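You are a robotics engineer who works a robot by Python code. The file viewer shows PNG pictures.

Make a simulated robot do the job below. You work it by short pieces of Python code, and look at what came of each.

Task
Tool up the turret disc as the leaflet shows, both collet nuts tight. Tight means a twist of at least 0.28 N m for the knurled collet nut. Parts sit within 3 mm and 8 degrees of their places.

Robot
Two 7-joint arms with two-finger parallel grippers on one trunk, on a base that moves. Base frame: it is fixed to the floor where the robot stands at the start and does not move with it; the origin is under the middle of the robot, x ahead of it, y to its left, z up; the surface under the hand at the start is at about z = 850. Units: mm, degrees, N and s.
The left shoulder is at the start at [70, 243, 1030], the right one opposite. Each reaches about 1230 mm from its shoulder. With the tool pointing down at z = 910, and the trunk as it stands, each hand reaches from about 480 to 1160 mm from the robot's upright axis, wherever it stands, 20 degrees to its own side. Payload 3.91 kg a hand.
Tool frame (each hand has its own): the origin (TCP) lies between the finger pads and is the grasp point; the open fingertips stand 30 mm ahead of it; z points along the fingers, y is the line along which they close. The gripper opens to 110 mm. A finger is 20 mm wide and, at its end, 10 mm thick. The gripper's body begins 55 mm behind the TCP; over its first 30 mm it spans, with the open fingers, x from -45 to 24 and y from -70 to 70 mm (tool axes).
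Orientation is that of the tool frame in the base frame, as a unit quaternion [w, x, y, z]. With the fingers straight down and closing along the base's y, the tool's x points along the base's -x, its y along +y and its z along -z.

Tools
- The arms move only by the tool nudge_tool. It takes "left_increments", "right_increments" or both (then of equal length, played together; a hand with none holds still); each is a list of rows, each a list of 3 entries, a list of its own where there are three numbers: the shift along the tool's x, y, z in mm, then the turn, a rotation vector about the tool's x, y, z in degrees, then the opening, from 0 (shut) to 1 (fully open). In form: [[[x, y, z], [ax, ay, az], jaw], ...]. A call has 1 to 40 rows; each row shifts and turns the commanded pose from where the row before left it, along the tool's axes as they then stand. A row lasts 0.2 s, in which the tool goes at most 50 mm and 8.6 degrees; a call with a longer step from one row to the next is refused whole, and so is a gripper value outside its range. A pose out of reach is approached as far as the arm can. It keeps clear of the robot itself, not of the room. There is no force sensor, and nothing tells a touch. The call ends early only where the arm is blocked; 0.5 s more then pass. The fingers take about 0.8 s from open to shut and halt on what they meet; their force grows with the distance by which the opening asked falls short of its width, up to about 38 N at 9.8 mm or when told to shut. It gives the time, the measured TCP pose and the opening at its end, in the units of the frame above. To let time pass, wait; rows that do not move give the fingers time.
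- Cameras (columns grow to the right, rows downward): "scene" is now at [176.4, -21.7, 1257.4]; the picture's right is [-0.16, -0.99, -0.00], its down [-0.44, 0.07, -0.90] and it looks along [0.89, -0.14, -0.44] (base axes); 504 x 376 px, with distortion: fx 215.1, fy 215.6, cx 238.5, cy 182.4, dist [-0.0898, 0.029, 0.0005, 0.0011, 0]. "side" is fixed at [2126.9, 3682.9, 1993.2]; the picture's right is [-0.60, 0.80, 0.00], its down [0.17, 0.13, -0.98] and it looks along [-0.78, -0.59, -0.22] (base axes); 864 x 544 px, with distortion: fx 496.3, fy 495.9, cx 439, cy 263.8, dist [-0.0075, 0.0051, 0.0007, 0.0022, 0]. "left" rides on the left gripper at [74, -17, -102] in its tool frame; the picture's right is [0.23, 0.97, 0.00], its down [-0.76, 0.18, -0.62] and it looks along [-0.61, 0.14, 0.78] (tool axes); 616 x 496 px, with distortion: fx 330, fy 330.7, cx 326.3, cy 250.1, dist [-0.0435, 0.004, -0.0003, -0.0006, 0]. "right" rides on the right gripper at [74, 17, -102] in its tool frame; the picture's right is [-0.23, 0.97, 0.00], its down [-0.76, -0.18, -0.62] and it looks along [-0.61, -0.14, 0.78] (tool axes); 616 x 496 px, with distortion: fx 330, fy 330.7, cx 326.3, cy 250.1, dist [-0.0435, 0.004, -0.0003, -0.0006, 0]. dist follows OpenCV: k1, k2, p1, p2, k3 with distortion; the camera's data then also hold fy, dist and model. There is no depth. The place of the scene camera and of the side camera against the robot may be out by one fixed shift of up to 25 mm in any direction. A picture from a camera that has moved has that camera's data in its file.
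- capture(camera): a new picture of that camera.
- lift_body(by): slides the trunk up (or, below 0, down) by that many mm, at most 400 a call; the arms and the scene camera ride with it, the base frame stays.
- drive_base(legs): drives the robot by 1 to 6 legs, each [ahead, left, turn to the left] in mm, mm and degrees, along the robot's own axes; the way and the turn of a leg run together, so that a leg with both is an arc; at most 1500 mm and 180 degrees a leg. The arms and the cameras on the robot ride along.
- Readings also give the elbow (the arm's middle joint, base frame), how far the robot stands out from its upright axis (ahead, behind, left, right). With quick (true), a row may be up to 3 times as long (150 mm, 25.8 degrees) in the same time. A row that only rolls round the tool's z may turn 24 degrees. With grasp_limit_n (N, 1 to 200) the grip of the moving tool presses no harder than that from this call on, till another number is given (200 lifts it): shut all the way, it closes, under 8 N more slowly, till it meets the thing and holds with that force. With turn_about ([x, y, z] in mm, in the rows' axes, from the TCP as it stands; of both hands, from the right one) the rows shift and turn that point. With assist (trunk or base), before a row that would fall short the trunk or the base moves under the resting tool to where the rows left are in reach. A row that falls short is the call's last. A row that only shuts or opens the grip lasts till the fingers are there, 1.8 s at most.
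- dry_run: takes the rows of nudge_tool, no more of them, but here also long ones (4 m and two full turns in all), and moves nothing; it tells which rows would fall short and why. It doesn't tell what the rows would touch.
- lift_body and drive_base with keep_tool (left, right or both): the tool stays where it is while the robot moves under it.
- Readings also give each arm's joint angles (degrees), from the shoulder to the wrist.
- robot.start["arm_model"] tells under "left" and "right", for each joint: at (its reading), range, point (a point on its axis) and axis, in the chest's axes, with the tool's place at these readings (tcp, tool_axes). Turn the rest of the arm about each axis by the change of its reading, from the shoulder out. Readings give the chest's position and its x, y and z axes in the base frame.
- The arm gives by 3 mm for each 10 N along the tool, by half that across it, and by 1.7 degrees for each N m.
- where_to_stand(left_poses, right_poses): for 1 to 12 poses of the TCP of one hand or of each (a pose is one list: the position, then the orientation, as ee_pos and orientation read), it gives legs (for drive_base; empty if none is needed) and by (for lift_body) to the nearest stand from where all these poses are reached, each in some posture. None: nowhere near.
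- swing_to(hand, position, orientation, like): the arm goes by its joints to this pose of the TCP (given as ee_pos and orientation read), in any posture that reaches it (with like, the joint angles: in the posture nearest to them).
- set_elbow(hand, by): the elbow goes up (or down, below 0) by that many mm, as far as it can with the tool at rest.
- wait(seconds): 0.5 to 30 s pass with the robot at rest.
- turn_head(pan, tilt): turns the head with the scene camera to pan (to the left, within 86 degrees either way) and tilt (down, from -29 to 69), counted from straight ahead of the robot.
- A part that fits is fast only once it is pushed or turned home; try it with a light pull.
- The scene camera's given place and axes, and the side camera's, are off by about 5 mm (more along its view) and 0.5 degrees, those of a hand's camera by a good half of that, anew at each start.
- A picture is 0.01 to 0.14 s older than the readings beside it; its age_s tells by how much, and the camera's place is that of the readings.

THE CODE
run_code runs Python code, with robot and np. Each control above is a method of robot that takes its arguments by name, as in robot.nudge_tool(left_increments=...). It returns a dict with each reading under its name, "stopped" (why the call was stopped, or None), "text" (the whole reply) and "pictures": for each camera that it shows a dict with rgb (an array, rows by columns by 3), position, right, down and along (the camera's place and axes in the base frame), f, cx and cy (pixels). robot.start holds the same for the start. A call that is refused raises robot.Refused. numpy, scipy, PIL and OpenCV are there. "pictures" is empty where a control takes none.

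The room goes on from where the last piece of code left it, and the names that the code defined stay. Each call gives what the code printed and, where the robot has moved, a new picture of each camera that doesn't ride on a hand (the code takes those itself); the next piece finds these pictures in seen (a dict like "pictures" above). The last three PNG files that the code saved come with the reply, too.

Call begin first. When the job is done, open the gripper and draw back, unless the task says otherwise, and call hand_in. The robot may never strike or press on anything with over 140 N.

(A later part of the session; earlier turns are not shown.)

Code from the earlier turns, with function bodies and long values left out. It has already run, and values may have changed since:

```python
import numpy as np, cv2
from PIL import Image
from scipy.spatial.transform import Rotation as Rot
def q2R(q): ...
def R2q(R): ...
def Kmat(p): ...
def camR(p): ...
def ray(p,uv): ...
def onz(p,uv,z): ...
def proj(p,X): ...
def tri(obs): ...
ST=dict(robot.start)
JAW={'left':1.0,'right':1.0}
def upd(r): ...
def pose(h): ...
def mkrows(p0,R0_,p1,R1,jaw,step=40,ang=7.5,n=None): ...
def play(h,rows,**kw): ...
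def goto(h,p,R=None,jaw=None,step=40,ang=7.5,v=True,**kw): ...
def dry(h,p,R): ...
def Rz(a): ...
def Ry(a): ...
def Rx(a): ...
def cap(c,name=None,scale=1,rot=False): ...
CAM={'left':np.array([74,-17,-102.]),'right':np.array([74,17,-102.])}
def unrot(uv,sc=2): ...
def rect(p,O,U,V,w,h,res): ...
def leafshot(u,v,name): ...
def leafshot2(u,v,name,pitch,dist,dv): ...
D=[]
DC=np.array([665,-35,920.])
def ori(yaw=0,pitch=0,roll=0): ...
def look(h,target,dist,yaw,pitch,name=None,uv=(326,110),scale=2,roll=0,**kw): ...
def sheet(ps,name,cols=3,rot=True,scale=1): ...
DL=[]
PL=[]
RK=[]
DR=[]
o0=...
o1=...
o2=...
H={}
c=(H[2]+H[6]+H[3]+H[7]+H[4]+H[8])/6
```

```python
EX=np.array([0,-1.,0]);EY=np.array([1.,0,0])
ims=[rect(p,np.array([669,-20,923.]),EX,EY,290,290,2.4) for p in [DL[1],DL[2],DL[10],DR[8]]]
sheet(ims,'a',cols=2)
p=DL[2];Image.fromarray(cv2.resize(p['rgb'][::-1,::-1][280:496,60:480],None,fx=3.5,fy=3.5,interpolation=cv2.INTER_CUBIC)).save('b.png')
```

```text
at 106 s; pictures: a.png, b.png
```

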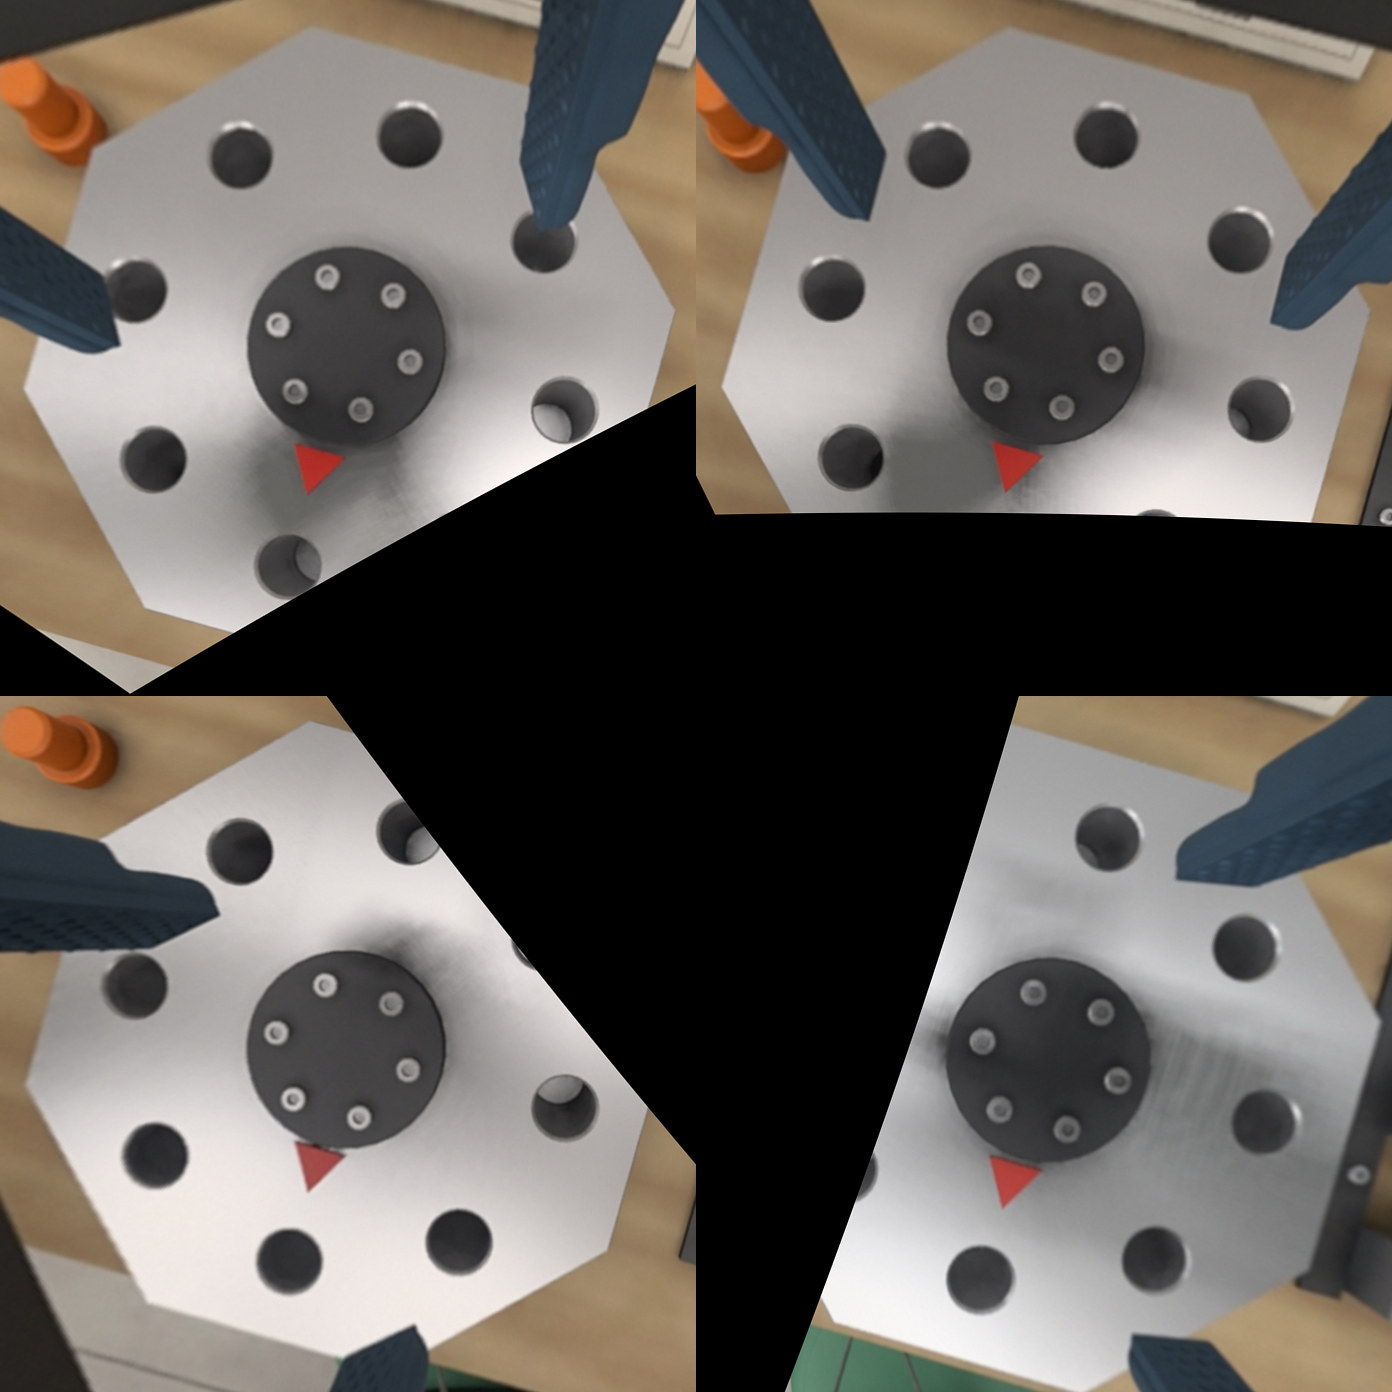

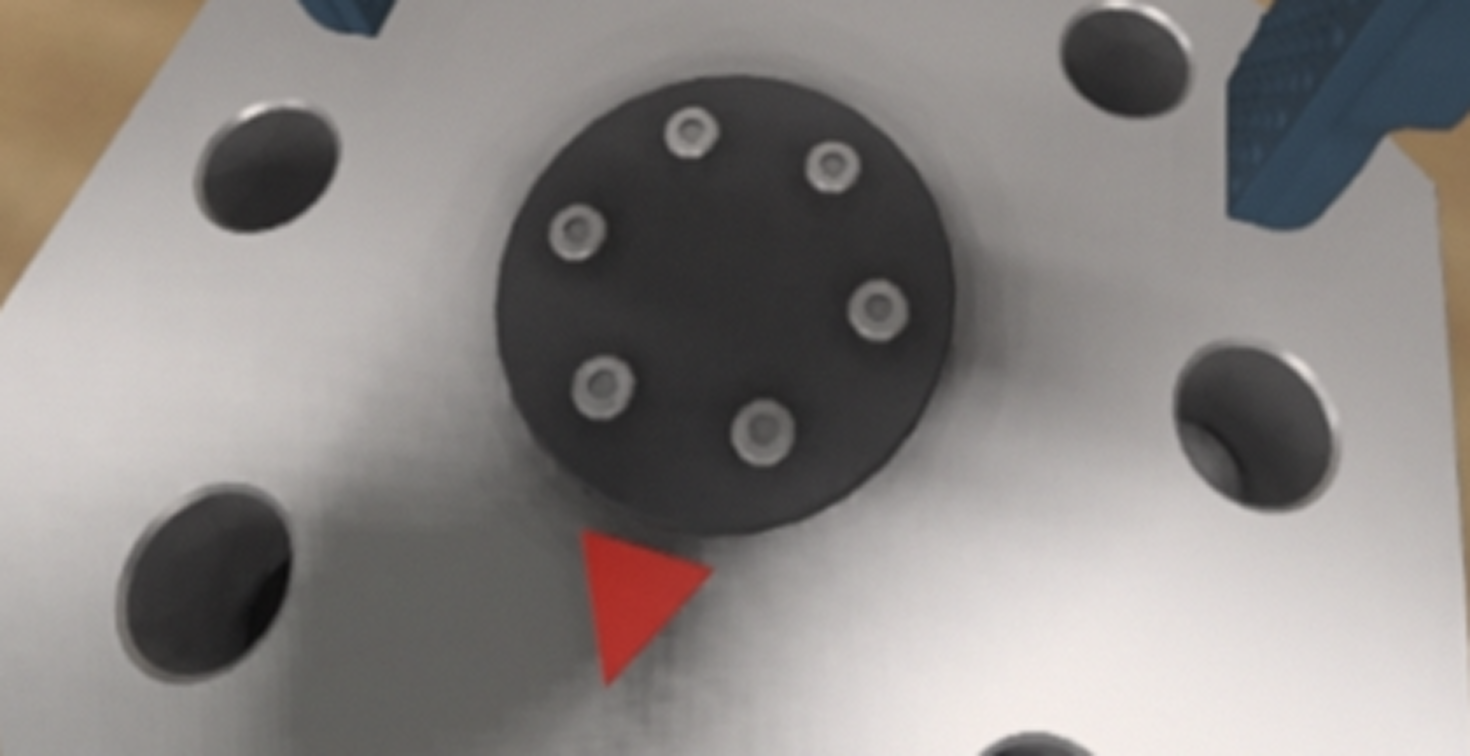

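```python
from scipy.optimize import least_squares
from scipy.ndimage import map_coordinates, gaussian_filter
from scipy.sparse import lil_matrix
def projf(o,Rc,X,p):
    Xc=(X-o)@Rc
    x=Xc[...,0]/Xc[...,2];y=Xc[...,1]/Xc[...,2];r2=x*x+y*y
    k1,k2,p1,p2,k3=p['dist'];f=1+k1*r2+k2*r2*r2
    return np.stack([p['f']*(x*f+2*p1*x*y+p2*(r2+2*x*x))+p['cx'],p['fy']*(y*f+p1*(r2+2*y*y)+2*p2*x*y)+p['cy']],-1)
def gmask(p):
    if 'mask' in p: return p['mask']
    m=np.zeros(p['rgb'].shape[:2],np.uint8)
    if p['h']=='left': poly=[(0,0),(1232,0),(1232,420),(1130,510),(920,455),(300,355),(100,335),(0,180)]
    else: poly=[(0,0),(1232,0),(1232,150),(1125,325),(895,342),(240,445),(20,490),(0,460)]
    cv2.fillPoly(m,[np.array([unrot(q) for q in poly]).astype(np.int32)],1)
    f=cv2.GaussianBlur(p['rgb'],(0,0),1).astype(float)
    bl=(f[...,2]>1.3*f[...,0]+2)&(f[...,1]>1.15*f[...,0])&(f[...,2]<1.65*f[...,1])
    bl=cv2.morphologyEx(bl.astype(np.uint8),cv2.MORPH_OPEN,np.ones((3,3),np.uint8))
    m|=cv2.dilate(bl,np.ones((11,11),np.uint8))
    m[:3]=1;m[-3:]=1;m[:,:3]=1;m[:,-3:]=1
    p['mask']=m;return m
def edges(p,uv,nrm,w=5,pol=None,thr=4,usemask=True,cw=None):
    # returns offsets along nrm, ok, strength
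    ts=np.arange(-w-1,w+1.01,0.25)
    P=uv[:,None,:]+ts[None,:,None]*nrm[:,None,:]
    if 'f32' not in p: p['f32']=cv2.GaussianBlur(p['rgb'].astype('f4'),(0,0),0.6)
    prof=cv2.remap(p['f32'],P[...,0].astype('f4'),P[...,1].astype('f4'),cv2.INTER_CUBIC,borderMode=cv2.BORDER_REPLICATE)
    g=(prof[:,8:]-prof[:,:-8])/2; tt=ts[4:-4]
    if cw is not None: G=g@np.array(cw,float)
    elif pol is None: G=np.linalg.norm(g,axis=2)/np.sqrt(3)
    else: G=g.mean(2)*np.reshape(pol,(-1,1))
    Gw=G*np.exp(-0.5*(tt/(w*1.0))**2)
    i=np.argmax(Gw,1);n=np.arange(len(i))
    for _ in range(4):
        ii=np.clip(i,1,len(tt)-2)
        i=np.where(G[n,ii+1]>G[n,ii],ii+1,np.where(G[n,ii-1]>G[n,ii],ii-1,ii))
    ok=(i>1)&(i<len(tt)-2);i=np.clip(i,2,len(tt)-3)
    a,b,c=G[n,i-2],G[n,i],G[n,i+2]
    off=tt[i]+0.5*np.clip(0.5*(a-c)/np.minimum(a-2*b+c,-1e-6),-1,1)
    ok&=b>thr
    Hh,W=p['rgb'].shape[:2];q=uv+off[:,None]*nrm
    ins=(q[:,0]>2)&(q[:,0]<W-3)&(q[:,1]>2)&(q[:,1]<Hh-3);ok&=ins
    if usemask:
        m=gmask(p);ok&=m[np.clip(q[:,1],0,Hh-1).astype(int),np.clip(q[:,0],0,W-1).astype(int)]==0
    return off,ok,b
# disc model: cx,cy,z,theta(st1 direction),Rh,rh,A,Rs,rs,zs,t0,t1,tw,zh
DP=np.array([669,-20,923.,164.0,92,13.3,125,28,5,6,45,61,10.5,-0.4])
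def discmodel(P):
    cx,cy,z,th,Rh,rh,A,Rs,rs,zs,t0,t1,tw,zh=P
    X=[];T=[];K=[]
    a=np.arange(20)*2*np.pi/20;ci=np.c_[np.cos(a),np.sin(a),0*a];ti=np.c_[-np.sin(a),np.cos(a),0*a]
    for k in range(8):
        b=k*np.pi/4;u=np.array([np.cos(b),np.sin(b),0]);t=np.array([-u[1],u[0],0])
        X.append(Rh*u+rh*ci+[0,0,zh]);T.append(ti);K+=[0]*20
        s=np.linspace(-0.37,0.37,16)[:,None];X.append(A*u+A*s*t);T.append(np.tile(t,(16,1)));K+=[1]*16
    for k in range(6):
        b=(k+.5)*np.pi/3;u=np.array([np.cos(b),np.sin(b),0])
        X.append(Rs*u+rs*ci[::2]+[0,0,zs]);T.append(ti[::2]);K+=[2]*10
    V=np.array([[t0,-tw,0],[t1,0,0],[t0,tw,0.]])
    for k in range(2):
        s=np.linspace(.2,.8,6)[:,None];d=V[(k+1)%3]-V[k];X.append(V[k]+s*d);T.append(np.tile(d/np.linalg.norm(d),(6,1)));K+=[3]*6
    Rr=Rz(th)
    return np.vstack(X)@Rr.T+[cx,cy,z],np.vstack(T)@Rr.T,np.array(K)
def normals(o,Rc,X,T,p):
    uv=projf(o,Rc,X,p);t=projf(o,Rc,X+0.2*T,p)-uv;t/=np.linalg.norm(t,axis=1)[:,None]
    return uv,np.c_[-t[:,1],t[:,0]]   # outward for CCW curves seen from above
def applyd(o,Rc,d): return o+Rc@d[:3],Rc@Rot.from_rotvec(np.radians(d[3:6])).as_matrix()
def discmeas(p,o,Rc,P,w):
    X,T,K=discmodel(P);uv,n=normals(o,Rc,X,T,p)
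    off=np.zeros(len(X));ok=np.zeros(len(X),bool)
    for k,kw in [(0,dict(pol=1,thr=8)),(1,dict(cw=[0.7,0,-0.7],thr=2.5)),(2,dict(pol=-1,thr=6)),(3,dict(cw=[-0.7,0.7,0],thr=6))]:
        m=K==k;off[m],ok[m],_=edges(p,uv[m],n[m],w if k!=2 else min(w,3),**kw)
    if w>4: ok[K==2]=False
    return uv+off[:,None]*n,n,ok
def fitdisc(p,o,Rc,P,ws=(10,6,3,2)):
    X,T,K=discmodel(P)
    for w in ws:
        q,n,ok=discmeas(p,o,Rc,P,w)
        f=lambda d:np.r_[((projf(*applyd(o,Rc,d),X[ok],p)-q[ok])*n[ok]).sum(1),d[:3]*0.05,d[3:]*0.2]
        r=least_squares(f,np.zeros(6),loss='cauchy',f_scale=w/5);o,Rc=applyd(o,Rc,r.x)
    return o,Rc,np.median(abs(r.fun[:-6])),ok.sum()
def drawpts(p,uvs,sc=2,col=(0,255,0),im=None):
    if im is None: im=cv2.resize(p['rgb'],None,fx=sc,fy=sc,interpolation=cv2.INTER_CUBIC)
    for u in uvs:
        if np.all(np.isfinite(u)) and abs(u).max()<3000: cv2.circle(im,tuple(((u+0.5)*sc*16-8).astype(int).tolist()),14,col,-1,cv2.LINE_AA,4)
    return im
ALL=DL+DR
for p in ALL:
    o,Rc,e,nn=fitdisc(p,np.array(p['position']),camR(p),DP);p['fo'],p['fR']=o,Rc
    print(p['h'],camR(p).T@(o-p['position']),Rot.from_matrix(camR(p).T@Rc).as_rotvec(degrees=True),round(e,2),nn)
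X,T,K=discmodel(DP)
for p,nm in [(DL[1],'a'),(DR[1],'b')]:
    q,n,ok=discmeas(p,p['fo'],p['fR'],DP,3)
    im=drawpts(p,projf(p['fo'],p['fR'],X,p));im=drawpts(p,q[ok],col=(255,0,255),im=im);Image.fromarray(im[:600]).save(nm+'.png')
```

```text
left [ 0.1  -2.1   2.03] [-0.6  -0.23  0.12] 0.2 307
left [-0.86 -3.46  2.39] [-0.74  0.08  0.24] 0.3 251
left [ 0.42 -3.07  0.69] [-0.67  0.01  0.2 ] 0.28 253
left [ 2.53 -3.93  0.18] [-0.57 -0.21  0.14] 0.27 291
left [ 0.19 -5.7   1.59] [-0.6   0.15  0.16] 0.32 271
left [ 2.56 -3.92  0.58] [-0.65 -0.11  0.11] 0.32 256
left [ 0.74 -4.49 -0.54] [-0.6  -0.23  0.26] 0.23 247
left [ 1.67 -4.52  0.82] [-0.67 -0.21  0.15] 0.22 269
left [ 1.27 -4.5  -1.03] [-0.74 -0.29  0.2 ] 0.24 268
left [-0.52 -3.44  2.03] [-0.6  -0.12  0.14] 0.18 297
left [-0.45 -4.51  1.75] [-0.72 -0.26  0.16] 0.24 256
left [-2.65 -3.56  0.33] [-0.62 -0.17  0.23] 0.21 282
right [ 5.94 -3.4   7.34] [-0.33  0.23  0.05] 0.25 299
right [ 5.12 -2.39  8.75] [-0.35  0.31 -0.12] 0.29 250
right [ 2.31 -1.65  9.13] [-0.12  0.25 -0.02] 0.21 296
right [ 5.43 -5.96  7.33] [-0.2   0.26 -0.01] 0.29 266
right [ 2.27 -5.01  8.41] [-0.21  0.5  -0.06] 0.31 262
right [ 8.8  -4.65  5.66] [-0.21 -0.16 -0.08] 0.39 226
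right [ 4.7  -3.25  7.8 ] [-0.23  0.34 -0.13] 0.27 210
right [ 6.45 -4.14  7.06] [-0.18  0.02 -0.14] 0.25 283
right [ 5.75 -6.63  6.24] [-0.33  0.02 -0.18] 0.33 221
right [ 4.48 -5.87  5.25] [-0.28 -0.01 -0.17] 0.22 258
right [ 2.15 -6.06  8.53] [-0.33  0.04 -0.13] 0.27 236
right [ 2.17 -5.62  5.23] [-0.2   0.39 -0.08] 0.35 245
at 106 s; pictures: a.png, b.png
```

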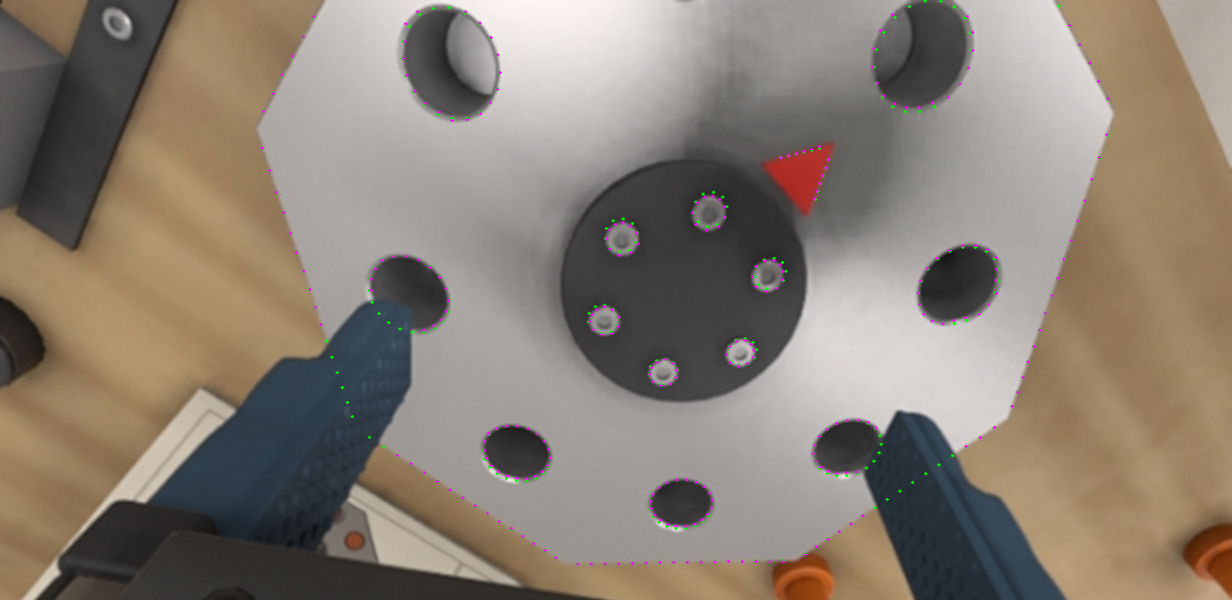

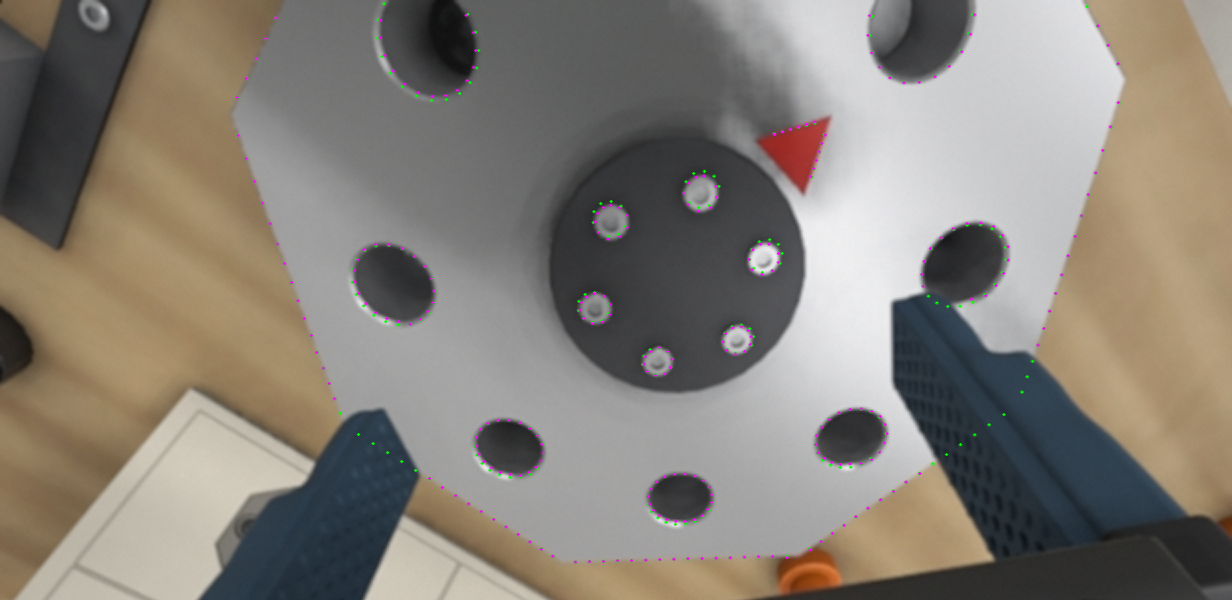

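```python
NOM={}
for h,ps in [('left',DL),('right',DR)]:
    Rn=Rot.from_matrix([p['Rt'].T@camR(p) for p in ps]).mean().as_matrix()
    NOM[h]=(CAM[h].copy(),Rn)
    print(h,np.mean([p['Rt'].T@(p['position']-p['tcp']) for p in ps],0),np.std([p['Rt'].T@(p['position']-p['tcp']) for p in ps],0),np.std([Rot.from_matrix(Rn.T@p['Rt'].T@camR(p)).as_rotvec(degrees=True) for p in ps],0))
HE={'left':np.zeros(6),'right':np.zeros(6)}
def dpose(o1,R1,o2,R2): return np.r_[o2-o1,Rot.from_matrix(R2@R1.T).as_rotvec(degrees=True)]
def campred(p,he):
    a=applyd(np.array(p['position']),camR(p),he)
    b=applyd(p['tcp']+p['Rt']@NOM[p['h']][0],p['Rt']@NOM[p['h']][1],he)
    return a,b
def bundle(ALL,DP,iters=(3,2,2)):
    for w in iters:
        M=[discmeas(p,p['fo'],p['fR'],DP,w) for p in ALL]
        def f(x):
            P=x[:14];he={'left':x[14:20],'right':x[20:26]};X,T,K=discmodel(P);res=[]
            for i,p in enumerate(ALL):
                o,Rc=applyd(p['fo'],p['fR'],x[26+6*i:32+6*i]);q,n,ok=M[i]
                r=((projf(o,Rc,X[ok],p)-q[ok])*n[ok]).sum(1)
                r=np.sign(r)*np.sqrt(0.25*np.log1p(r*r/0.25))/0.6
                a,b=campred(p,he[p['h']]);W=np.array([1/.8]*3+[1/.15]*3)
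                res+= [r,dpose(*a,o,Rc)*W,dpose(*b,o,Rc)*W]
            res.append(x[14:26]*np.tile([1/4.]*3+[1/.5]*3,2))
            return np.concatenate(res)
        x0=np.r_[DP,HE['left'],HE['right'],np.zeros(6*len(ALL))]
        x=x0
        for it in range(4):
            r0=f(x);J=np.zeros((len(r0),len(x)))
            for j in range(26):
                xx=x.copy();xx[j]+=1e-3;J[:,j]=(f(xx)-r0)/1e-3
            st=np.r_[0,np.cumsum([M[i][2].sum()+12 for i in range(len(ALL))])]
            for j in range(6):
                xx=x.copy();xx[26+j::6]+=1e-3;d=(f(xx)-r0)/1e-3
                for i in range(len(ALL)): J[st[i]:st[i+1],26+6*i+j]=d[st[i]:st[i+1]]
            x=x-np.linalg.solve(J.T@J+1e-6*np.eye(len(x)),J.T@r0)
        DP=x[:14];HE['left']=x[14:20];HE['right']=x[20:26]
        for i,p in enumerate(ALL): p['fo'],p['fR']=applyd(p['fo'],p['fR'],x[26+6*i:32+6*i])
        print((r0**2).sum(),DP,HE)
    print('sd',np.sqrt(np.diag(np.linalg.inv(J.T@J)))[:26])
    return DP
DP=bundle(ALL,DP)
for p in ALL:
    a,b=campred(p,HE[p['h']]);print(p['h'],dpose(*a,p['fo'],p['fR']),dpose(*b,p['fo'],p['fR']))
```

```text
left [  73.26  -17.31 -102.51] [1.03 1.07 1.02] [0.08 0.08 0.09]
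right [  73.34   17.68 -102.5 ] [0.84 0.81 0.83] [0.1  0.08 0.08]
3573.6731035570083 [  667.63   -21.62   927.89   164.24    92.22    13.09   125.39    27.15     4.76     8.91 -1845.29    71.69  1239.29    -0.66] {'left': array([-0.97,  0.53, -3.58, -0.45,  0.02,  0.01]), 'right': array([ 3.52,  0.66,  3.36, -0.03,  0.39, -0.25])}
1854.50234882486 [  667.73   -21.67   927.85   164.25    92.25    13.01   125.42    27.12     4.83     9.18 -1845.29    71.69  1239.29    -0.8 ] {'left': array([-0.89,  0.91, -3.46, -0.38,  0.  ,  0.  ]), 'right': array([ 3.65,  1.01,  3.48,  0.03,  0.37, -0.26])}
1812.7888857728435 [  667.74   -21.67   927.85   164.25    92.26    13.     125.43    27.11     4.83     9.21 -1845.29    71.69  1239.29    -0.83] {'left': array([-0.89,  0.93, -3.45, -0.38,  0.01,  0.  ]), 'right': array([ 3.64,  1.02,  3.5 ,  0.03,  0.37, -0.26])}
Traceback (most recent call last):
  File "code20", line 42, in <module>
    DP=bundle(ALL,DP)
  File "code20", line 40, in bundle
    print('sd',np.sqrt(np.diag(np.linalg.inv(J.T@J)))[:26])
                               ~~~~~~~~~~~~~^^^^^^^
numpy.linalg.LinAlgError: Singular matrix
at 106 s; pictures: none, as the robot has not moved
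```

```python
import inspect
DP=np.array([667.74,-21.67,927.85,164.25,92.26,13,125.43,27.11,4.83,9.2,45,61,10.5,-0.83])
_dm=discmodel
def discmodel(P):
    P=np.array(P);P[10]=45;return _dm(P)
try: DP=bundle(ALL,DP,(2,2))
except np.linalg.LinAlgError: pass
```

```text
1911.078563647056 [667.69 -21.62 928.62 164.26  92.41  13.01 125.49  27.17   4.84   8.89  45.    61.8    9.82  -1.1 ] {'left': array([-0.89,  1.05, -4.29, -0.45,  0.01, -0.01]), 'right': array([ 3.65,  1.14,  2.64, -0.04,  0.38, -0.26])}
1919.3237086860483 [667.69 -21.61 928.57 164.25  92.41  13.01 125.5   27.17   4.84   8.89  45.    61.88   9.8   -1.1 ] {'left': array([-0.85,  1.01, -4.26, -0.45,  0.  , -0.  ]), 'right': array([ 3.7 ,  1.12,  2.66, -0.04,  0.36, -0.26])}
at 106 s; pictures: none, as the robot has not moved
```

```python
E=[]
for p in ALL:
    a,b=campred(p,HE[p['h']]);e=np.r_[dpose(*a,p['fo'],p['fR']),dpose(*b,p['fo'],p['fR'])];E.append(e);print(p['h'],e[:6],e[6:])
E=np.array(E);print(E.std(0))
```

```text
left [-0.75 -0.02  0.08 -0.02 -0.09 -0.01] [-0.1  -0.51 -0.48 -0.03  0.07  0.06]
left [-0.2  -0.3  -0.95  0.04  0.02 -0.05] [-0.44 -0.33  1.19  0.    0.01 -0.06]
left [-0.28 -0.2   0.46  0.04  0.05  0.05] [ 1.55  0.61 -0.63 -0.01 -0.06  0.07]
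left [-0.11  0.3  -0.15  0.03 -0.08 -0.02] [ 0.65 -0.19  1.35  0.08 -0.06  0.04]
left [-0.79  1.76 -0.95  0.09 -0.01  0.1 ] [ 1.37 -0.84 -0.54  0.16  0.07  0.11]
left [-0.82 -0.59 -0.68 -0.09  0.02  0.09] [-0.11  0.36  1.52  0.03 -0.04 -0.  ]
left [-1.43  0.55  0.27 -0.07  0.04 -0.09] [ 0.04 -1.12  0.7   0.08  0.08 -0.02]
left [ 0.1  -0.54 -0.57 -0.02 -0.02  0.03] [ 0.71 -0.18  0.34 -0.08  0.06 -0.1 ]
left [-0.7   0.02  0.92 -0.04 -0.   -0.02] [ 0.41  0.57  0.23 -0.02  0.09 -0.09]
left [-1.13 -0.62 -0.63 -0.05  0.02  0.06] [ 0.94 -0.23  0.04  0.12  0.05  0.  ]
left [-1.1  -0.72 -0.97 -0.07  0.01 -0.01] [-0.36  0.42 -0.27  0.03 -0.06  0.03]
left [-0.79  0.17  0.5   0.03 -0.02 -0.1 ] [ 0.44  1.05  0.14  0.15 -0.01  0.08]
right [-0.17  0.02  0.84  0.07 -0.01 -0.07] [ 0.28  0.92 -0.34 -0.03 -0.02  0.03]
right [-0.03  0.43 -0.13  0.04 -0.04  0.07] [-0.04 -0.07  0.27 -0.01  0.01  0.02]
right [ 0.8  -0.66  0.04 -0.05 -0.04 -0.03] [-0.02 -0.57 -0.48 -0.08 -0.1   0.09]
right [ 0.22 -0.13 -1.27  0.07 -0.05  0.  ] [ 0.17 -0.25  0.52  0.11 -0.1  -0.08]
right [-0.52 -0.44 -1.15  0.13 -0.05  0.06] [ 0.77  0.41  1.21  0.16 -0.09  0.01]
right [-1.11  0.65 -0.42 -0.11 -0.05 -0.11] [ 0.82 -0.27  0.79  0.06 -0.01 -0.04]
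right [-0.34 -0.92 -0.1  -0.02 -0.01  0.07] [ 1.14  0.71  0.95 -0.02  0.05  0.03]
right [-0.43 -0.11  0.03 -0.06  0.01 -0.  ] [ 1.53 -0.62  1.    0.02 -0.08  0.03]
right [ 0.35  0.25 -0.73  0.11  0.02  0.05] [ 0.95 -0.18  0.07 -0.17  0.03 -0.07]
right [ 0.67  0.88  0.59 -0.01  0.03  0.04] [-0.07  0.03  0.2   0.13  0.05 -0.05]
right [-0.72  0.94 -1.79  0.03 -0.08 -0.05] [ 0.3   0.4  -0.84  0.12 -0.19 -0.  ]
right [-0.71  0.41  0.14 -0.01  0.01  0.04] [ 0.38 -0.07  0.48 -0.08  0.02  0.1 ]
[0.56 0.62 0.69 0.06 0.04 0.06 0.56 0.55 0.67 0.09 0.07 0.06]
at 106 s; pictures: none, as the robot has not moved
```

```python
DP=np.array([667.69,-21.61,928.57,164.25,92.41,13.01,125.5,27.17,4.84,8.89,45,61.88,9.8,-1.1])
CT={h:applyd(NOM[h][0],NOM[h][1],HE[h]) for h in HE}   # true camera in tool frame
dd={h:np.mean([p['Rt'].T@(p['position']-p['tcp']) for p in ALL if p['h']==h],0)-CAM[h] for h in HE}
print(dd)
CT={h:(CT[h][0]+dd[h]/2,CT[h][1]) for h in HE};print(CT)
def fix(p):
    a,b=campred(p,HE[p['h']])
    p['o']=(a[0]+b[0])/2;p['R']=Rot.from_matrix([a[1],b[1]]).mean().as_matrix()
    return p
def snap(h):
    p=cap(h);p['h']=h;p['open']=ST[h+'_opening'];return fix(p)
def cam2tool(h,o,Rc):
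    Rt=Rc@CT[h][1].T;return o-Rt@CT[h][0],Rt
def vis(h,p=None,P=None):
    p=p or snap(h)
    o,Rc,e,nn=fitdisc(p,p['o'],p['R'],DP,ws=(4,2,2))
    t,Rt=cam2tool(h,o,Rc);return t,Rt,e,nn,p
goto('right',[670,-25,1050],ori(-16))
def rep(h):
    t,Rt,e,nn,p=vis(h);print('read',p['tcp'],'fused',cam2tool(h,p['o'],p['R'])[0],'vis',t,Rot.from_matrix(Rt@ori(-16).T).as_rotvec(degrees=True),round(e,2),nn,ST['time_s'])
rep('right')
for d in [[0,0,0],[0,0,0],[1,0,0],[1,0,0],[-2,0,0],[0,0.5,0],[0,0.5,0],[0,-1,0],[0,0,10],[0,0,-10],[0,20,0],[0,-20,0]]:
    upd(robot.nudge_tool(right_increments=[[d,[0,0,0],1.0]]));print(d,end=' ');rep('right')
upd(robot.wait(seconds=1));rep('right')
```

```text
{'left': array([-0.74, -0.31, -0.51]), 'right': array([-0.66,  0.68, -0.5 ])}
{'left': (array([  75.26,  -18.41, -106.22]), array([[ 0.23, -0.76, -0.61],
       [ 0.97,  0.18,  0.14],
       [ 0.  , -0.63,  0.78]])), 'right': (array([  70.36,   20.37, -100.86]), array([[-0.22, -0.76, -0.61],
       [ 0.98, -0.17, -0.14],
       [-0.  , -0.62,  0.78]]))}
right at [ 671.   -24.9 1050.6] err [1.  0.1 0.6] ang [0.49 0.16 0.02] open 109.8
read [ 671.   -24.9 1050.6] fused [ 670.88  -25.01 1050.28] vis [ 671.73  -24.93 1050.24] [ 0.32  0.37 -0.06] 0.2 261 108.4
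[0, 0, 0] read [ 671.1  -24.2 1049.2] fused [ 671.01  -24.67 1049.94] vis [ 671.49  -24.26 1050.49] [ 0.27  0.35 -0.15] 0.19 262 108.8
[0, 0, 0] read [ 671.1  -24.4 1049.1] fused [ 671.04  -24.89 1049.89] vis [ 671.66  -24.6  1050.12] [ 0.28  0.34 -0.2 ] 0.2 260 109.1
[1, 0, 0] read [ 670.3  -25.  1050.8] fused [ 670.24  -25.23 1050.24] vis [ 670.45  -24.37 1050.1 ] [0.22 0.36 0.07] 0.22 263 109.9
[1, 0, 0] read [ 667.8  -23.1 1050.4] fused [ 668.36  -24.07 1049.89] vis [ 669.72  -24.66 1050.04] [0.19 0.4  0.28] 0.2 265 110.2
[-2, 0, 0] read [ 670.   -24.7 1050.4] fused [ 669.43  -24.72 1050.8 ] vis [ 670.2   -24.46 1050.48] [0.16 0.38 0.26] 0.19 264 110.7
[0, 0.5, 0] read [ 670.4  -25.5 1050.9] fused [ 670.77  -24.6  1050.12] vis [ 671.32  -24.45 1050.37] [0.2  0.4  0.27] 0.21 262 111.1
[0, 0.5, 0] read [ 671.4  -22.7 1049.3] fused [ 670.99  -23.09 1049.63] vis [ 671.53  -23.37 1049.83] [0.18 0.39 0.29] 0.18 262 111.6
[0, -1, 0] read [ 671.1  -24.2 1050.1] fused [ 670.95  -24.33 1050.29] vis [ 671.64  -24.03 1050.29] [0.21 0.38 0.28] 0.2 262 112.0
[0, 0, 10] read [ 673.   -25.  1038.8] fused [ 672.91  -24.94 1039.39] vis [ 673.07  -24.76 1039.81] [0.21 0.41 0.3 ] 0.18 256 112.6
[0, 0, -10] read [ 672.   -25.4 1051.3] fused [ 671.76  -25.48 1051.49] vis [ 672.56  -24.84 1050.46] [0.23 0.38 0.27] 0.21 263 113.2
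[0, 20, 0] read [ 678.5   -4.8 1050.6] fused [ 679.01   -4.91 1050.28] vis [ 679.81   -4.19 1050.43] [-0.03  0.46  0.22] 0.2 263 113.9
[0, -20, 0] read [ 673.9  -24.8 1051.3] fused [ 673.72  -24.85 1051.38] vis [ 673.32  -25.97 1051.45] [0.29 0.34 0.28] 0.19 262 114.7
read [ 673.9  -25.  1051.2] fused [ 673.75  -25.08 1051.27] vis [ 673.6   -25.41 1051.2 ] [0.21 0.37 0.3 ] 0.2 263 115.7
at 116 s; pictures: scene, side
```

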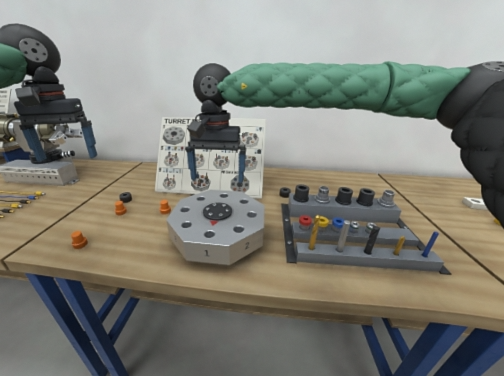

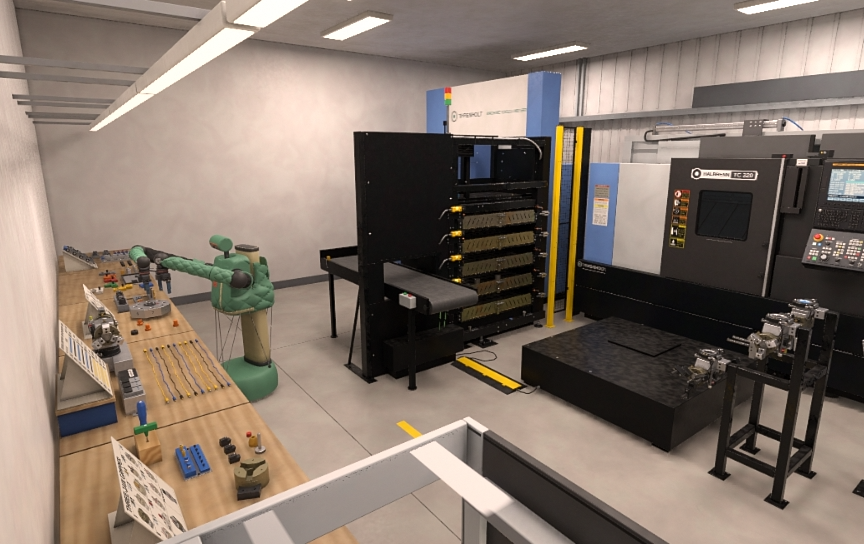

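```python
def P_(p):  # picture dict with calibrated pose
    if 'o' not in p: fix(p)
    q=dict(p);o=p.get('fo',p['o']);R=p.get('fR',p['R'])
    q['position']=o;q['right'],q['down'],q['along']=R.T;return q
for p in PL+RK: fix(p)
def s2(uv,i): # from sheet coordinates (scale 1, rotated)
    return np.array([615-(uv[0]%616),495-(uv[1]%496)],float)
for nm,l in dict(plugA=[(141,965),(768,791),None],plugB=[(274,803),(945,808),(1470,814)],plugC=[(432,851),None,(1612,778)],nut=[(286,744),(1017,792),(1435,772)]).items():
    print(nm,tri([(P_(PL[i]),s2(u,i)) for i,u in enumerate(l) if u]))
goto('right',[620,-330,1120],ori(-16))
```

```text
plugA (array([673.77, 361.49, 886.83]), [array([-0.1,  1.4]), array([ 0.9, -0.5])])
plugB (array([827.66, 299.17, 887.95]), [array([0.2, 0.4]), array([-0.3,  0.3]), array([-0.6, -0.6])])
plugC (array([814.29, 148.04, 886.68]), [array([0.3, 0.8]), array([-0.6, -0.4])])
nut (array([914.26, 308.67, 870.84]), [array([ 0.4, -0.1]), array([-0.1, -0.3]), array([-0.1,  0.3])])
right at [ 616.  -330.5 1117.6] err [-4.  -0.5 -2.4] ang [ 0.05  0.34 -0.1 ] open 109.8
at 118 s; pictures: scene, side
```

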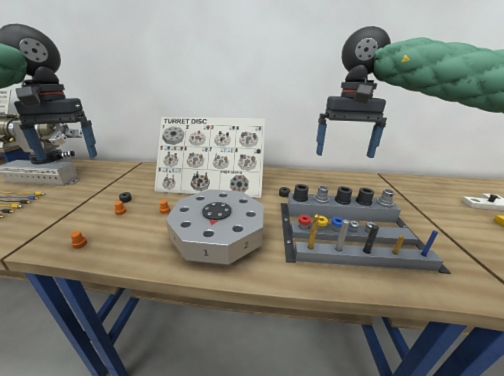

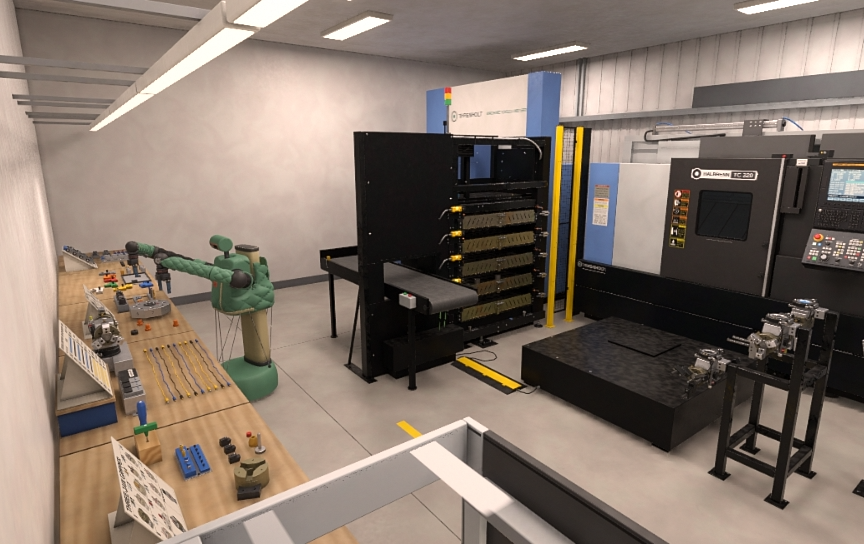

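```python
CMD={h:pose(h) for h in('left','right')}
def go(h,p=None,R=None,jaw=None,step=40,ang=7.5,v=True,n=None,hold=0,**kw):
    p0,R0_=CMD[h]
    p=p0 if p is None else np.array(p,float)
    if R is None: R=R0_
    if jaw is not None: JAW[h]=jaw
    rows=mkrows(p0,R0_,p,R,JAW[h],step,ang,n)+[[[0,0,0],[0,0,0],float(JAW[h])]]*hold
    r=play(h,rows,**kw)
    CMD[h]=(p.copy(),R.copy())
    p1,R1=pose(h);e=dpose(p,R,p1,R1)
    if v: print(h,'at',p1,'err',e[:3],'ang',e[3:],'open',ST[h+'_opening'])
    if r.get('stopped') or 'short' in r['text']: print(r['text'])
    return r
def lookpose(h,target,dist,yaw,pitch,uv=(326,125),roll=0):
    R=ori(yaw,pitch,roll)
    d=R@CT[h][1]@np.array([(uv[0]-326.3)/330,(uv[1]-250.1)/330,1]);d/=np.linalg.norm(d)
    return np.array(target)-dist*d-R@CT[h][0],R
def look(h,target,dist,yaw,pitch,uv=(326,125),roll=0,**kw):
    go(h,*lookpose(h,target,dist,yaw,pitch,uv,roll),hold=1,**kw)
    return snap(h)
def crop(p,X,half=60,sc=5,rot=True):
    u=projf(p.get('fo',p['o']),p.get('fR',p['R']),np.array(X,float),p)
    s=-1 if rot else 1
    M=np.array([[s/sc,0,u[0]-s*half],[0,s/sc,u[1]-s*half]])
    return cv2.warpAffine(p['rgb'],M,(2*half*sc,2*half*sc),flags=cv2.INTER_CUBIC|cv2.WARP_INVERSE_MAP)
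PB=np.array([827.7,299.2,868]);NL=np.array([914.3,308.7,860]);PA=np.array([673.8,361.5,868]);PC=np.array([814.3,148,868])
V=[]
for tg,d,yaw,pit in [(PB,200,0,0),(PB,210,0,30),(PB,210,70,30),(NL,210,70,30),(NL,200,30,0),(PA,200,0,0)]:
    print(lookpose('left',tg,d,yaw,pit)[0])
    V.append((look('left',tg,d,yaw,pit),tg))
sheet([crop(p,t,55,4) for p,t in V],'a')
print(robot.wait(seconds=0.5)['text'])
```

```text
[842.   303.62 951.75]
left at [840.4 304.8 951. ] err [-1.6   1.18 -0.75] ang [-0.34  0.23  0.  ] open 109.8
[790.82 302.92 954.39]
left at [789.8 301.2 955.4] err [-1.02 -1.72  1.01] ang [-0.11 -0.13 -0.03] open 109.8
[811.59 265.81 954.39]
left at [809.4 264.7 955.5] err [-2.19 -1.11  1.11] ang [-0.1   0.06  0.02] open 109.8
[898.19 275.31 946.39]
left at [897.7 273.9 948.3] err [-0.49 -1.41  1.91] ang [-0.09  0.1  -0.14] open 109.8
[924.48 319.67 943.75]
left at [924.7 318.9 946.4] err [ 0.22 -0.77  2.65] ang [-0.25  0.05  0.02] open 109.8
[688.1  365.92 951.75]
left at [686.2 364.8 953.1] err [-1.9  -1.12  1.35] ang [-0.34  0.34 -0.34] open 109.8
time_s: 131.4
left_ee_pos: [686.1, 364.9, 953.2]
left_orientation: [-0.003, 0.003, 1.0, -0.003]
left_opening: 109.8
left_joint angles: [105.8, 64.8, -95.4, 113.6, -80.3, 95.2, -131.4]
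left_elbow: [323.2, 713.7, 1094.2]
right_ee_pos: [615.2, -330.8, 1118.1]
right_orientation: [0.001, 0.139, 0.99, 0.0]
right_opening: 109.8
right_joint angles: [123.5, 62.9, -96.5, 116.2, -66.1, 103.8, -108.5]
right_elbow: [305.3, -708.7, 1179.6]
trunk travel left (down, up): [-475.0, 465.0]
robot x, y, heading: [-2.4, 0.4, 0.3]
stands out: [746.0, 270.0, 802.0, 793.0]
chest position: [7.8, -0.4, 1027.7]
chest axes: [[1.0, 0.0, -0.0078], [0.0, 1.0, -0.0002], [0.0078, 0.0002, 1.0]]
head pan, tilt: [-9.1, 25.9]
at 131 s; pictures: scene, side, a.png
```

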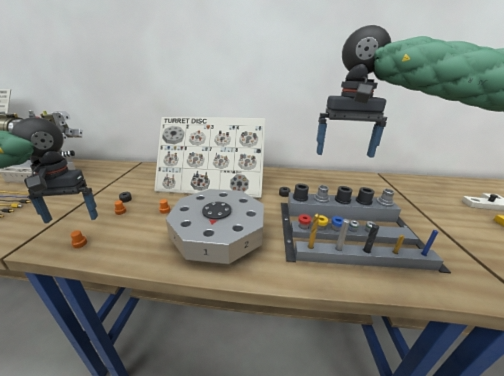

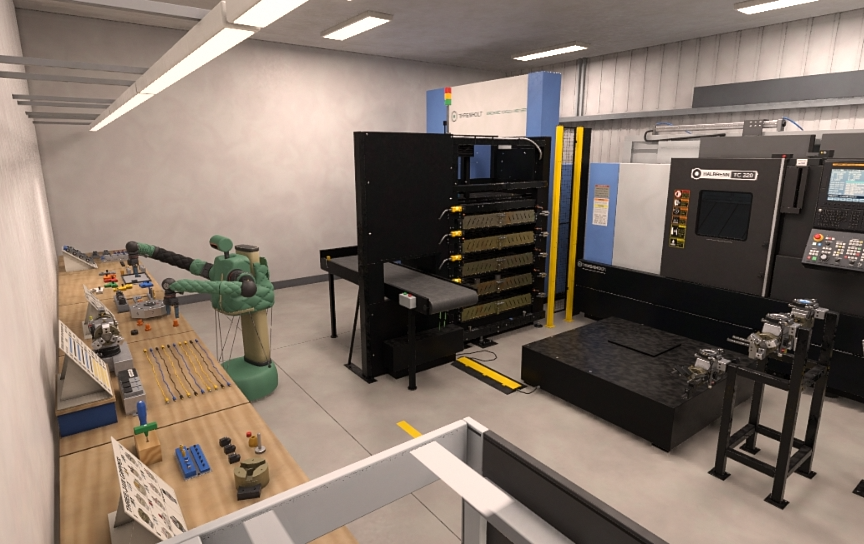

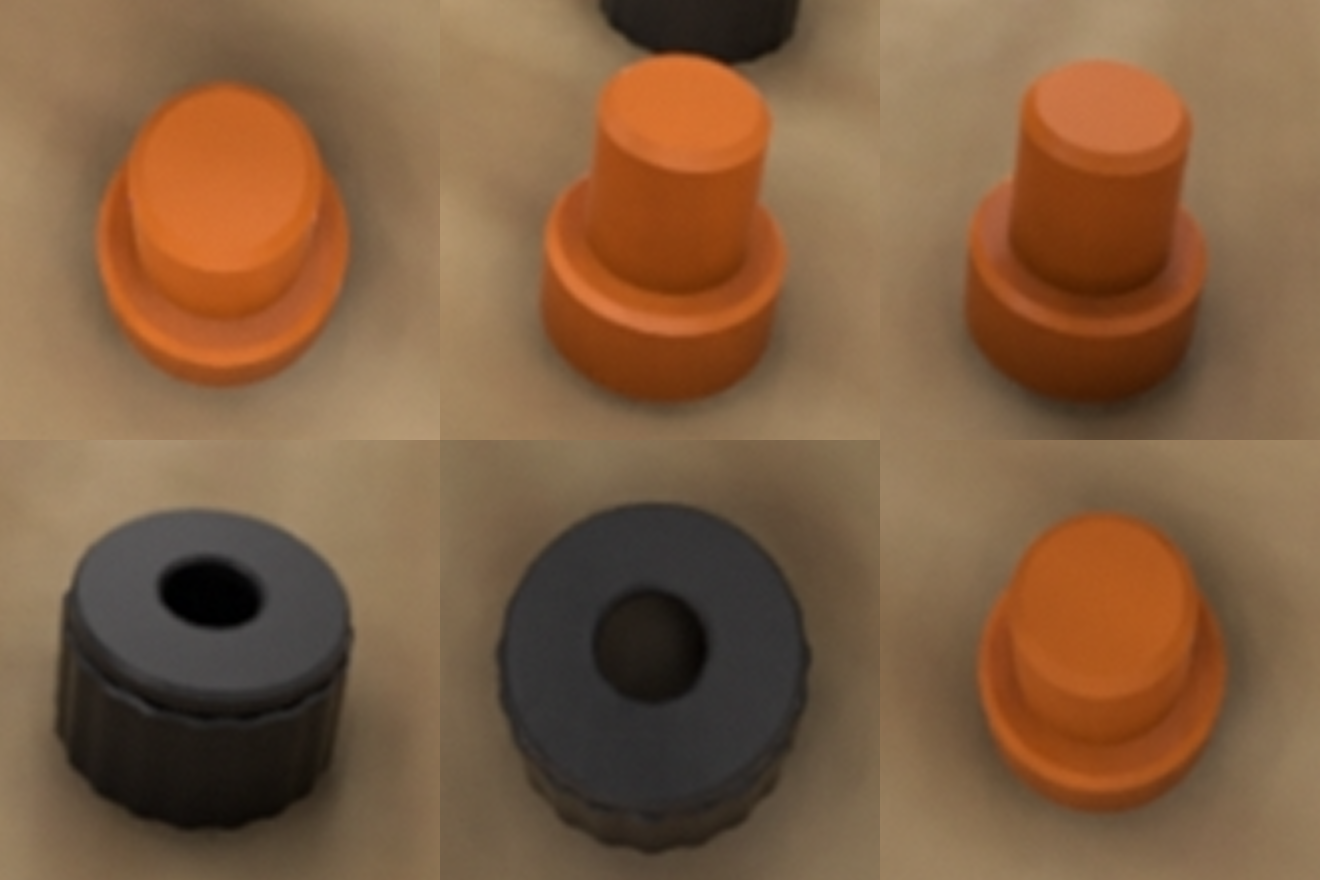

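```python
NA=48;ANG=np.arange(NA)*2*np.pi/NA
def ringpts(rings):
    rings=np.array(rings,float)
    return np.stack([rings[:,0,None]*np.cos(ANG),rings[:,0,None]*np.sin(ANG),rings[:,1,None]+0*ANG],-1).reshape(-1,3)
def allpts(model):
    return np.vstack([ringpts(pc) for pc in model['pieces']]+[ringpts([r[:2]]) for r in model.get('rims',[])])
def silh(model,c,Rm,o,Rc,p,sp=3.0):
    X=allpts(model)@Rm.T+c
    Xc=(X-o)@Rc;u=(Xc[:,:2]/Xc[:,2:]*p['f']).astype('f4')
    hulls=[];k=0
    for pc in model['pieces']:
        n=len(pc)*NA;hi=cv2.convexHull(u[k:k+n],returnPoints=False)[:,0]+k;hulls.append(hi);k+=n
    I=[];N=[];POL=[]
    for j,hi in enumerate(hulls):
        if j in model.get('hide',[]): continue
        a=u[hi];b=np.roll(a,-1,0);L=np.linalg.norm(b-a,axis=1);cs=np.r_[0,np.cumsum(L)];cen=a.mean(0)
        for s in np.arange(0,cs[-1],sp):
            i=np.searchsorted(cs,s,'right')-1;t=(s-cs[i])/L[i];q=a[i]*(1-t)+b[i]*t
            if any(jj!=j and cv2.pointPolygonTest(u[h2],(float(q[0]),float(q[1])),True)>-1.0 for jj,h2 in enumerate(hulls)): continue
            d=(b[i]-a[i])/L[i];n=np.array([-d[1],d[0]]);n*=np.sign(n@(q-cen))
            I.append((hi[i],hi[(i+1)%len(hi)],t));N.append(n);POL.append(0)
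    for r in model.get('rims',[]):
        a=u[k:k+NA];cen=a.mean(0);stp=max(1,int(sp/np.linalg.norm(a-np.roll(a,1,0),axis=1).mean()))
        for i in range(0,NA,stp):
            d=a[(i+1)%NA]-a[i-1];n=np.array([-d[1],d[0]])/np.linalg.norm(d);n*=np.sign(n@(a[i]-cen))
            I.append((k+i,k+i,0));N.append(n);POL.append(r[2])
        k+=NA
    I=np.array(I);return (I[:,0].astype(int),I[:,1].astype(int),I[:,2:]),np.array(N,float),np.array(POL)
def silX(model,c,Rm,I):
    A=allpts(model);return (A[I[0]]*(1-I[2])+A[I[1]]*I[2])@Rm.T+c
def oR(p): return p.get('fo',p['o']),p.get('fR',p['R'])
def fitrev(mf,x0,views,sig,ws=(5,3,2),cw=None,pol=None,thr=4,v=True,usemask=True,sel=None,cams=None):
    # mf(x)->(model,c,Rm); sig prior sd (0 = fixed)
    x0=np.array(x0,float);sig=np.array(sig,float);fr=sig>0;x=x0.copy()
    cams=cams or [oR(p) for p in views]
    for w in ws:
        m,c,Rm=mf(x);M=[]
        for p,(o,Rc) in zip(views,cams):
            I,N,POL=silh(m,c,Rm,o,Rc,p);X=silX(m,c,Rm,I);uv=projf(o,Rc,X,p)
            off,ok,_=edges(p,uv,N,w,cw=cw,pol=pol,thr=thr,usemask=usemask)
            if (POL!=0).any():
                k=POL!=0;off[k],ok[k],_=edges(p,uv[k],N[k],w,pol=POL[k],thr=3,usemask=usemask)
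            if sel is not None: ok&=sel((X-c)@Rm,uv,p)
            M.append((I,N,uv+off[:,None]*N,ok))
        def f(y):
            xx=x.copy();xx[fr]=y;m,c,Rm=mf(xx)
            return np.concatenate([((projf(o,Rc,silX(m,c,Rm,I),p)-q)*N).sum(1)[ok] for p,(o,Rc),(I,N,q,ok) in zip(views,cams,M)]+[(y-x0[fr])/sig[fr]*0.5])
        r=least_squares(f,x[fr],loss='cauchy',f_scale=max(0.5,w/4),diff_step=None);x[fr]=r.x
    nn=[int(m_[3].sum()) for m_ in M]
    if v: print('fit',x,'res',round(float(np.median(abs(r.fun[:sum(nn)]))),2),nn)
    fitrev.M=M;fitrev.res=float(np.median(abs(r.fun[:sum(nn)])));fitrev.n=nn
    return x
def overlay(p,m,c,Rm,half=55,sc=4,cam=None,at=None,meas=None):
    o,Rc=cam or oR(p)
    I,N,POL=silh(m,c,Rm,o,Rc,p);uv=projf(o,Rc,silX(m,c,Rm,I),p)
    u=(uv.max(0)+uv.min(0))/2 if at is None else projf(o,Rc,np.array(at,float),p)
    M=np.array([[-1/sc,0,u[0]+half],[0,-1/sc,u[1]+half]])
    im=cv2.warpAffine(p['rgb'],M,(2*half*sc,2*half*sc),flags=cv2.INTER_CUBIC|cv2.WARP_INVERSE_MAP)
    for q in uv: cv2.circle(im,tuple(((u+half-q)*sc*16).astype(int).tolist()),18,(0,255,0),-1,cv2.LINE_AA,4)
    if meas is not None:
        for q in meas[2][meas[3]]: cv2.circle(im,tuple(((u+half-q)*sc*16).astype(int).tolist()),14,(255,0,255),-1,cv2.LINE_AA,4)
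    return im
I3=np.eye(3)
def plugm(rh=17.5,hh=14,rs=12,L=37): return dict(pieces=[[(rh-1,0),(rh,1),(rh,hh-1),(rh-1,hh)],[(rs,hh),(rs,L-2),(rs-2,L)]])
mf=lambda x:(plugm(*x[3:]),x[:3],I3)
vs=[V[0][0],V[1][0],V[2][0]]
x=fitrev(mf,[827.7,299.2,850,17.5,14,12,37],vs,[5,5,5,3,3,3,3],cw=[-0.7,0.35,0.35]) 
ims=[overlay(p,*mf(x),meas=m) for p,m in zip(vs,fitrev.M)]
def nutm(r=21,H=22,rh=7.5): return dict(pieces=[[(r-1.5,0),(r,2),(r,H-3),(r-1.5,H)]],rims=[(rh,H,1)])
mf2=lambda x:(nutm(*x[3:]),x[:3],I3)
vs=[V[3][0],V[4][0],V[1][0]]
x2=fitrev(mf2,[914.3,308.7,850,21,22,7.5],vs,[5,5,5,3,3,3],pol=1)
ims+=[overlay(p,*mf2(x2),meas=m) for p,m in zip(vs,fitrev.M)]
sheet(ims,'a')
```

```text
fit [826.21 297.88 851.6   17.67  15.64  12.33  40.22] res 0.4 [66, 81, 81]
fit [911.67 307.85 848.49  21.38  25.37   7.78] res 0.44 [108, 137, 56]
at 131 s; pictures: a.png
```

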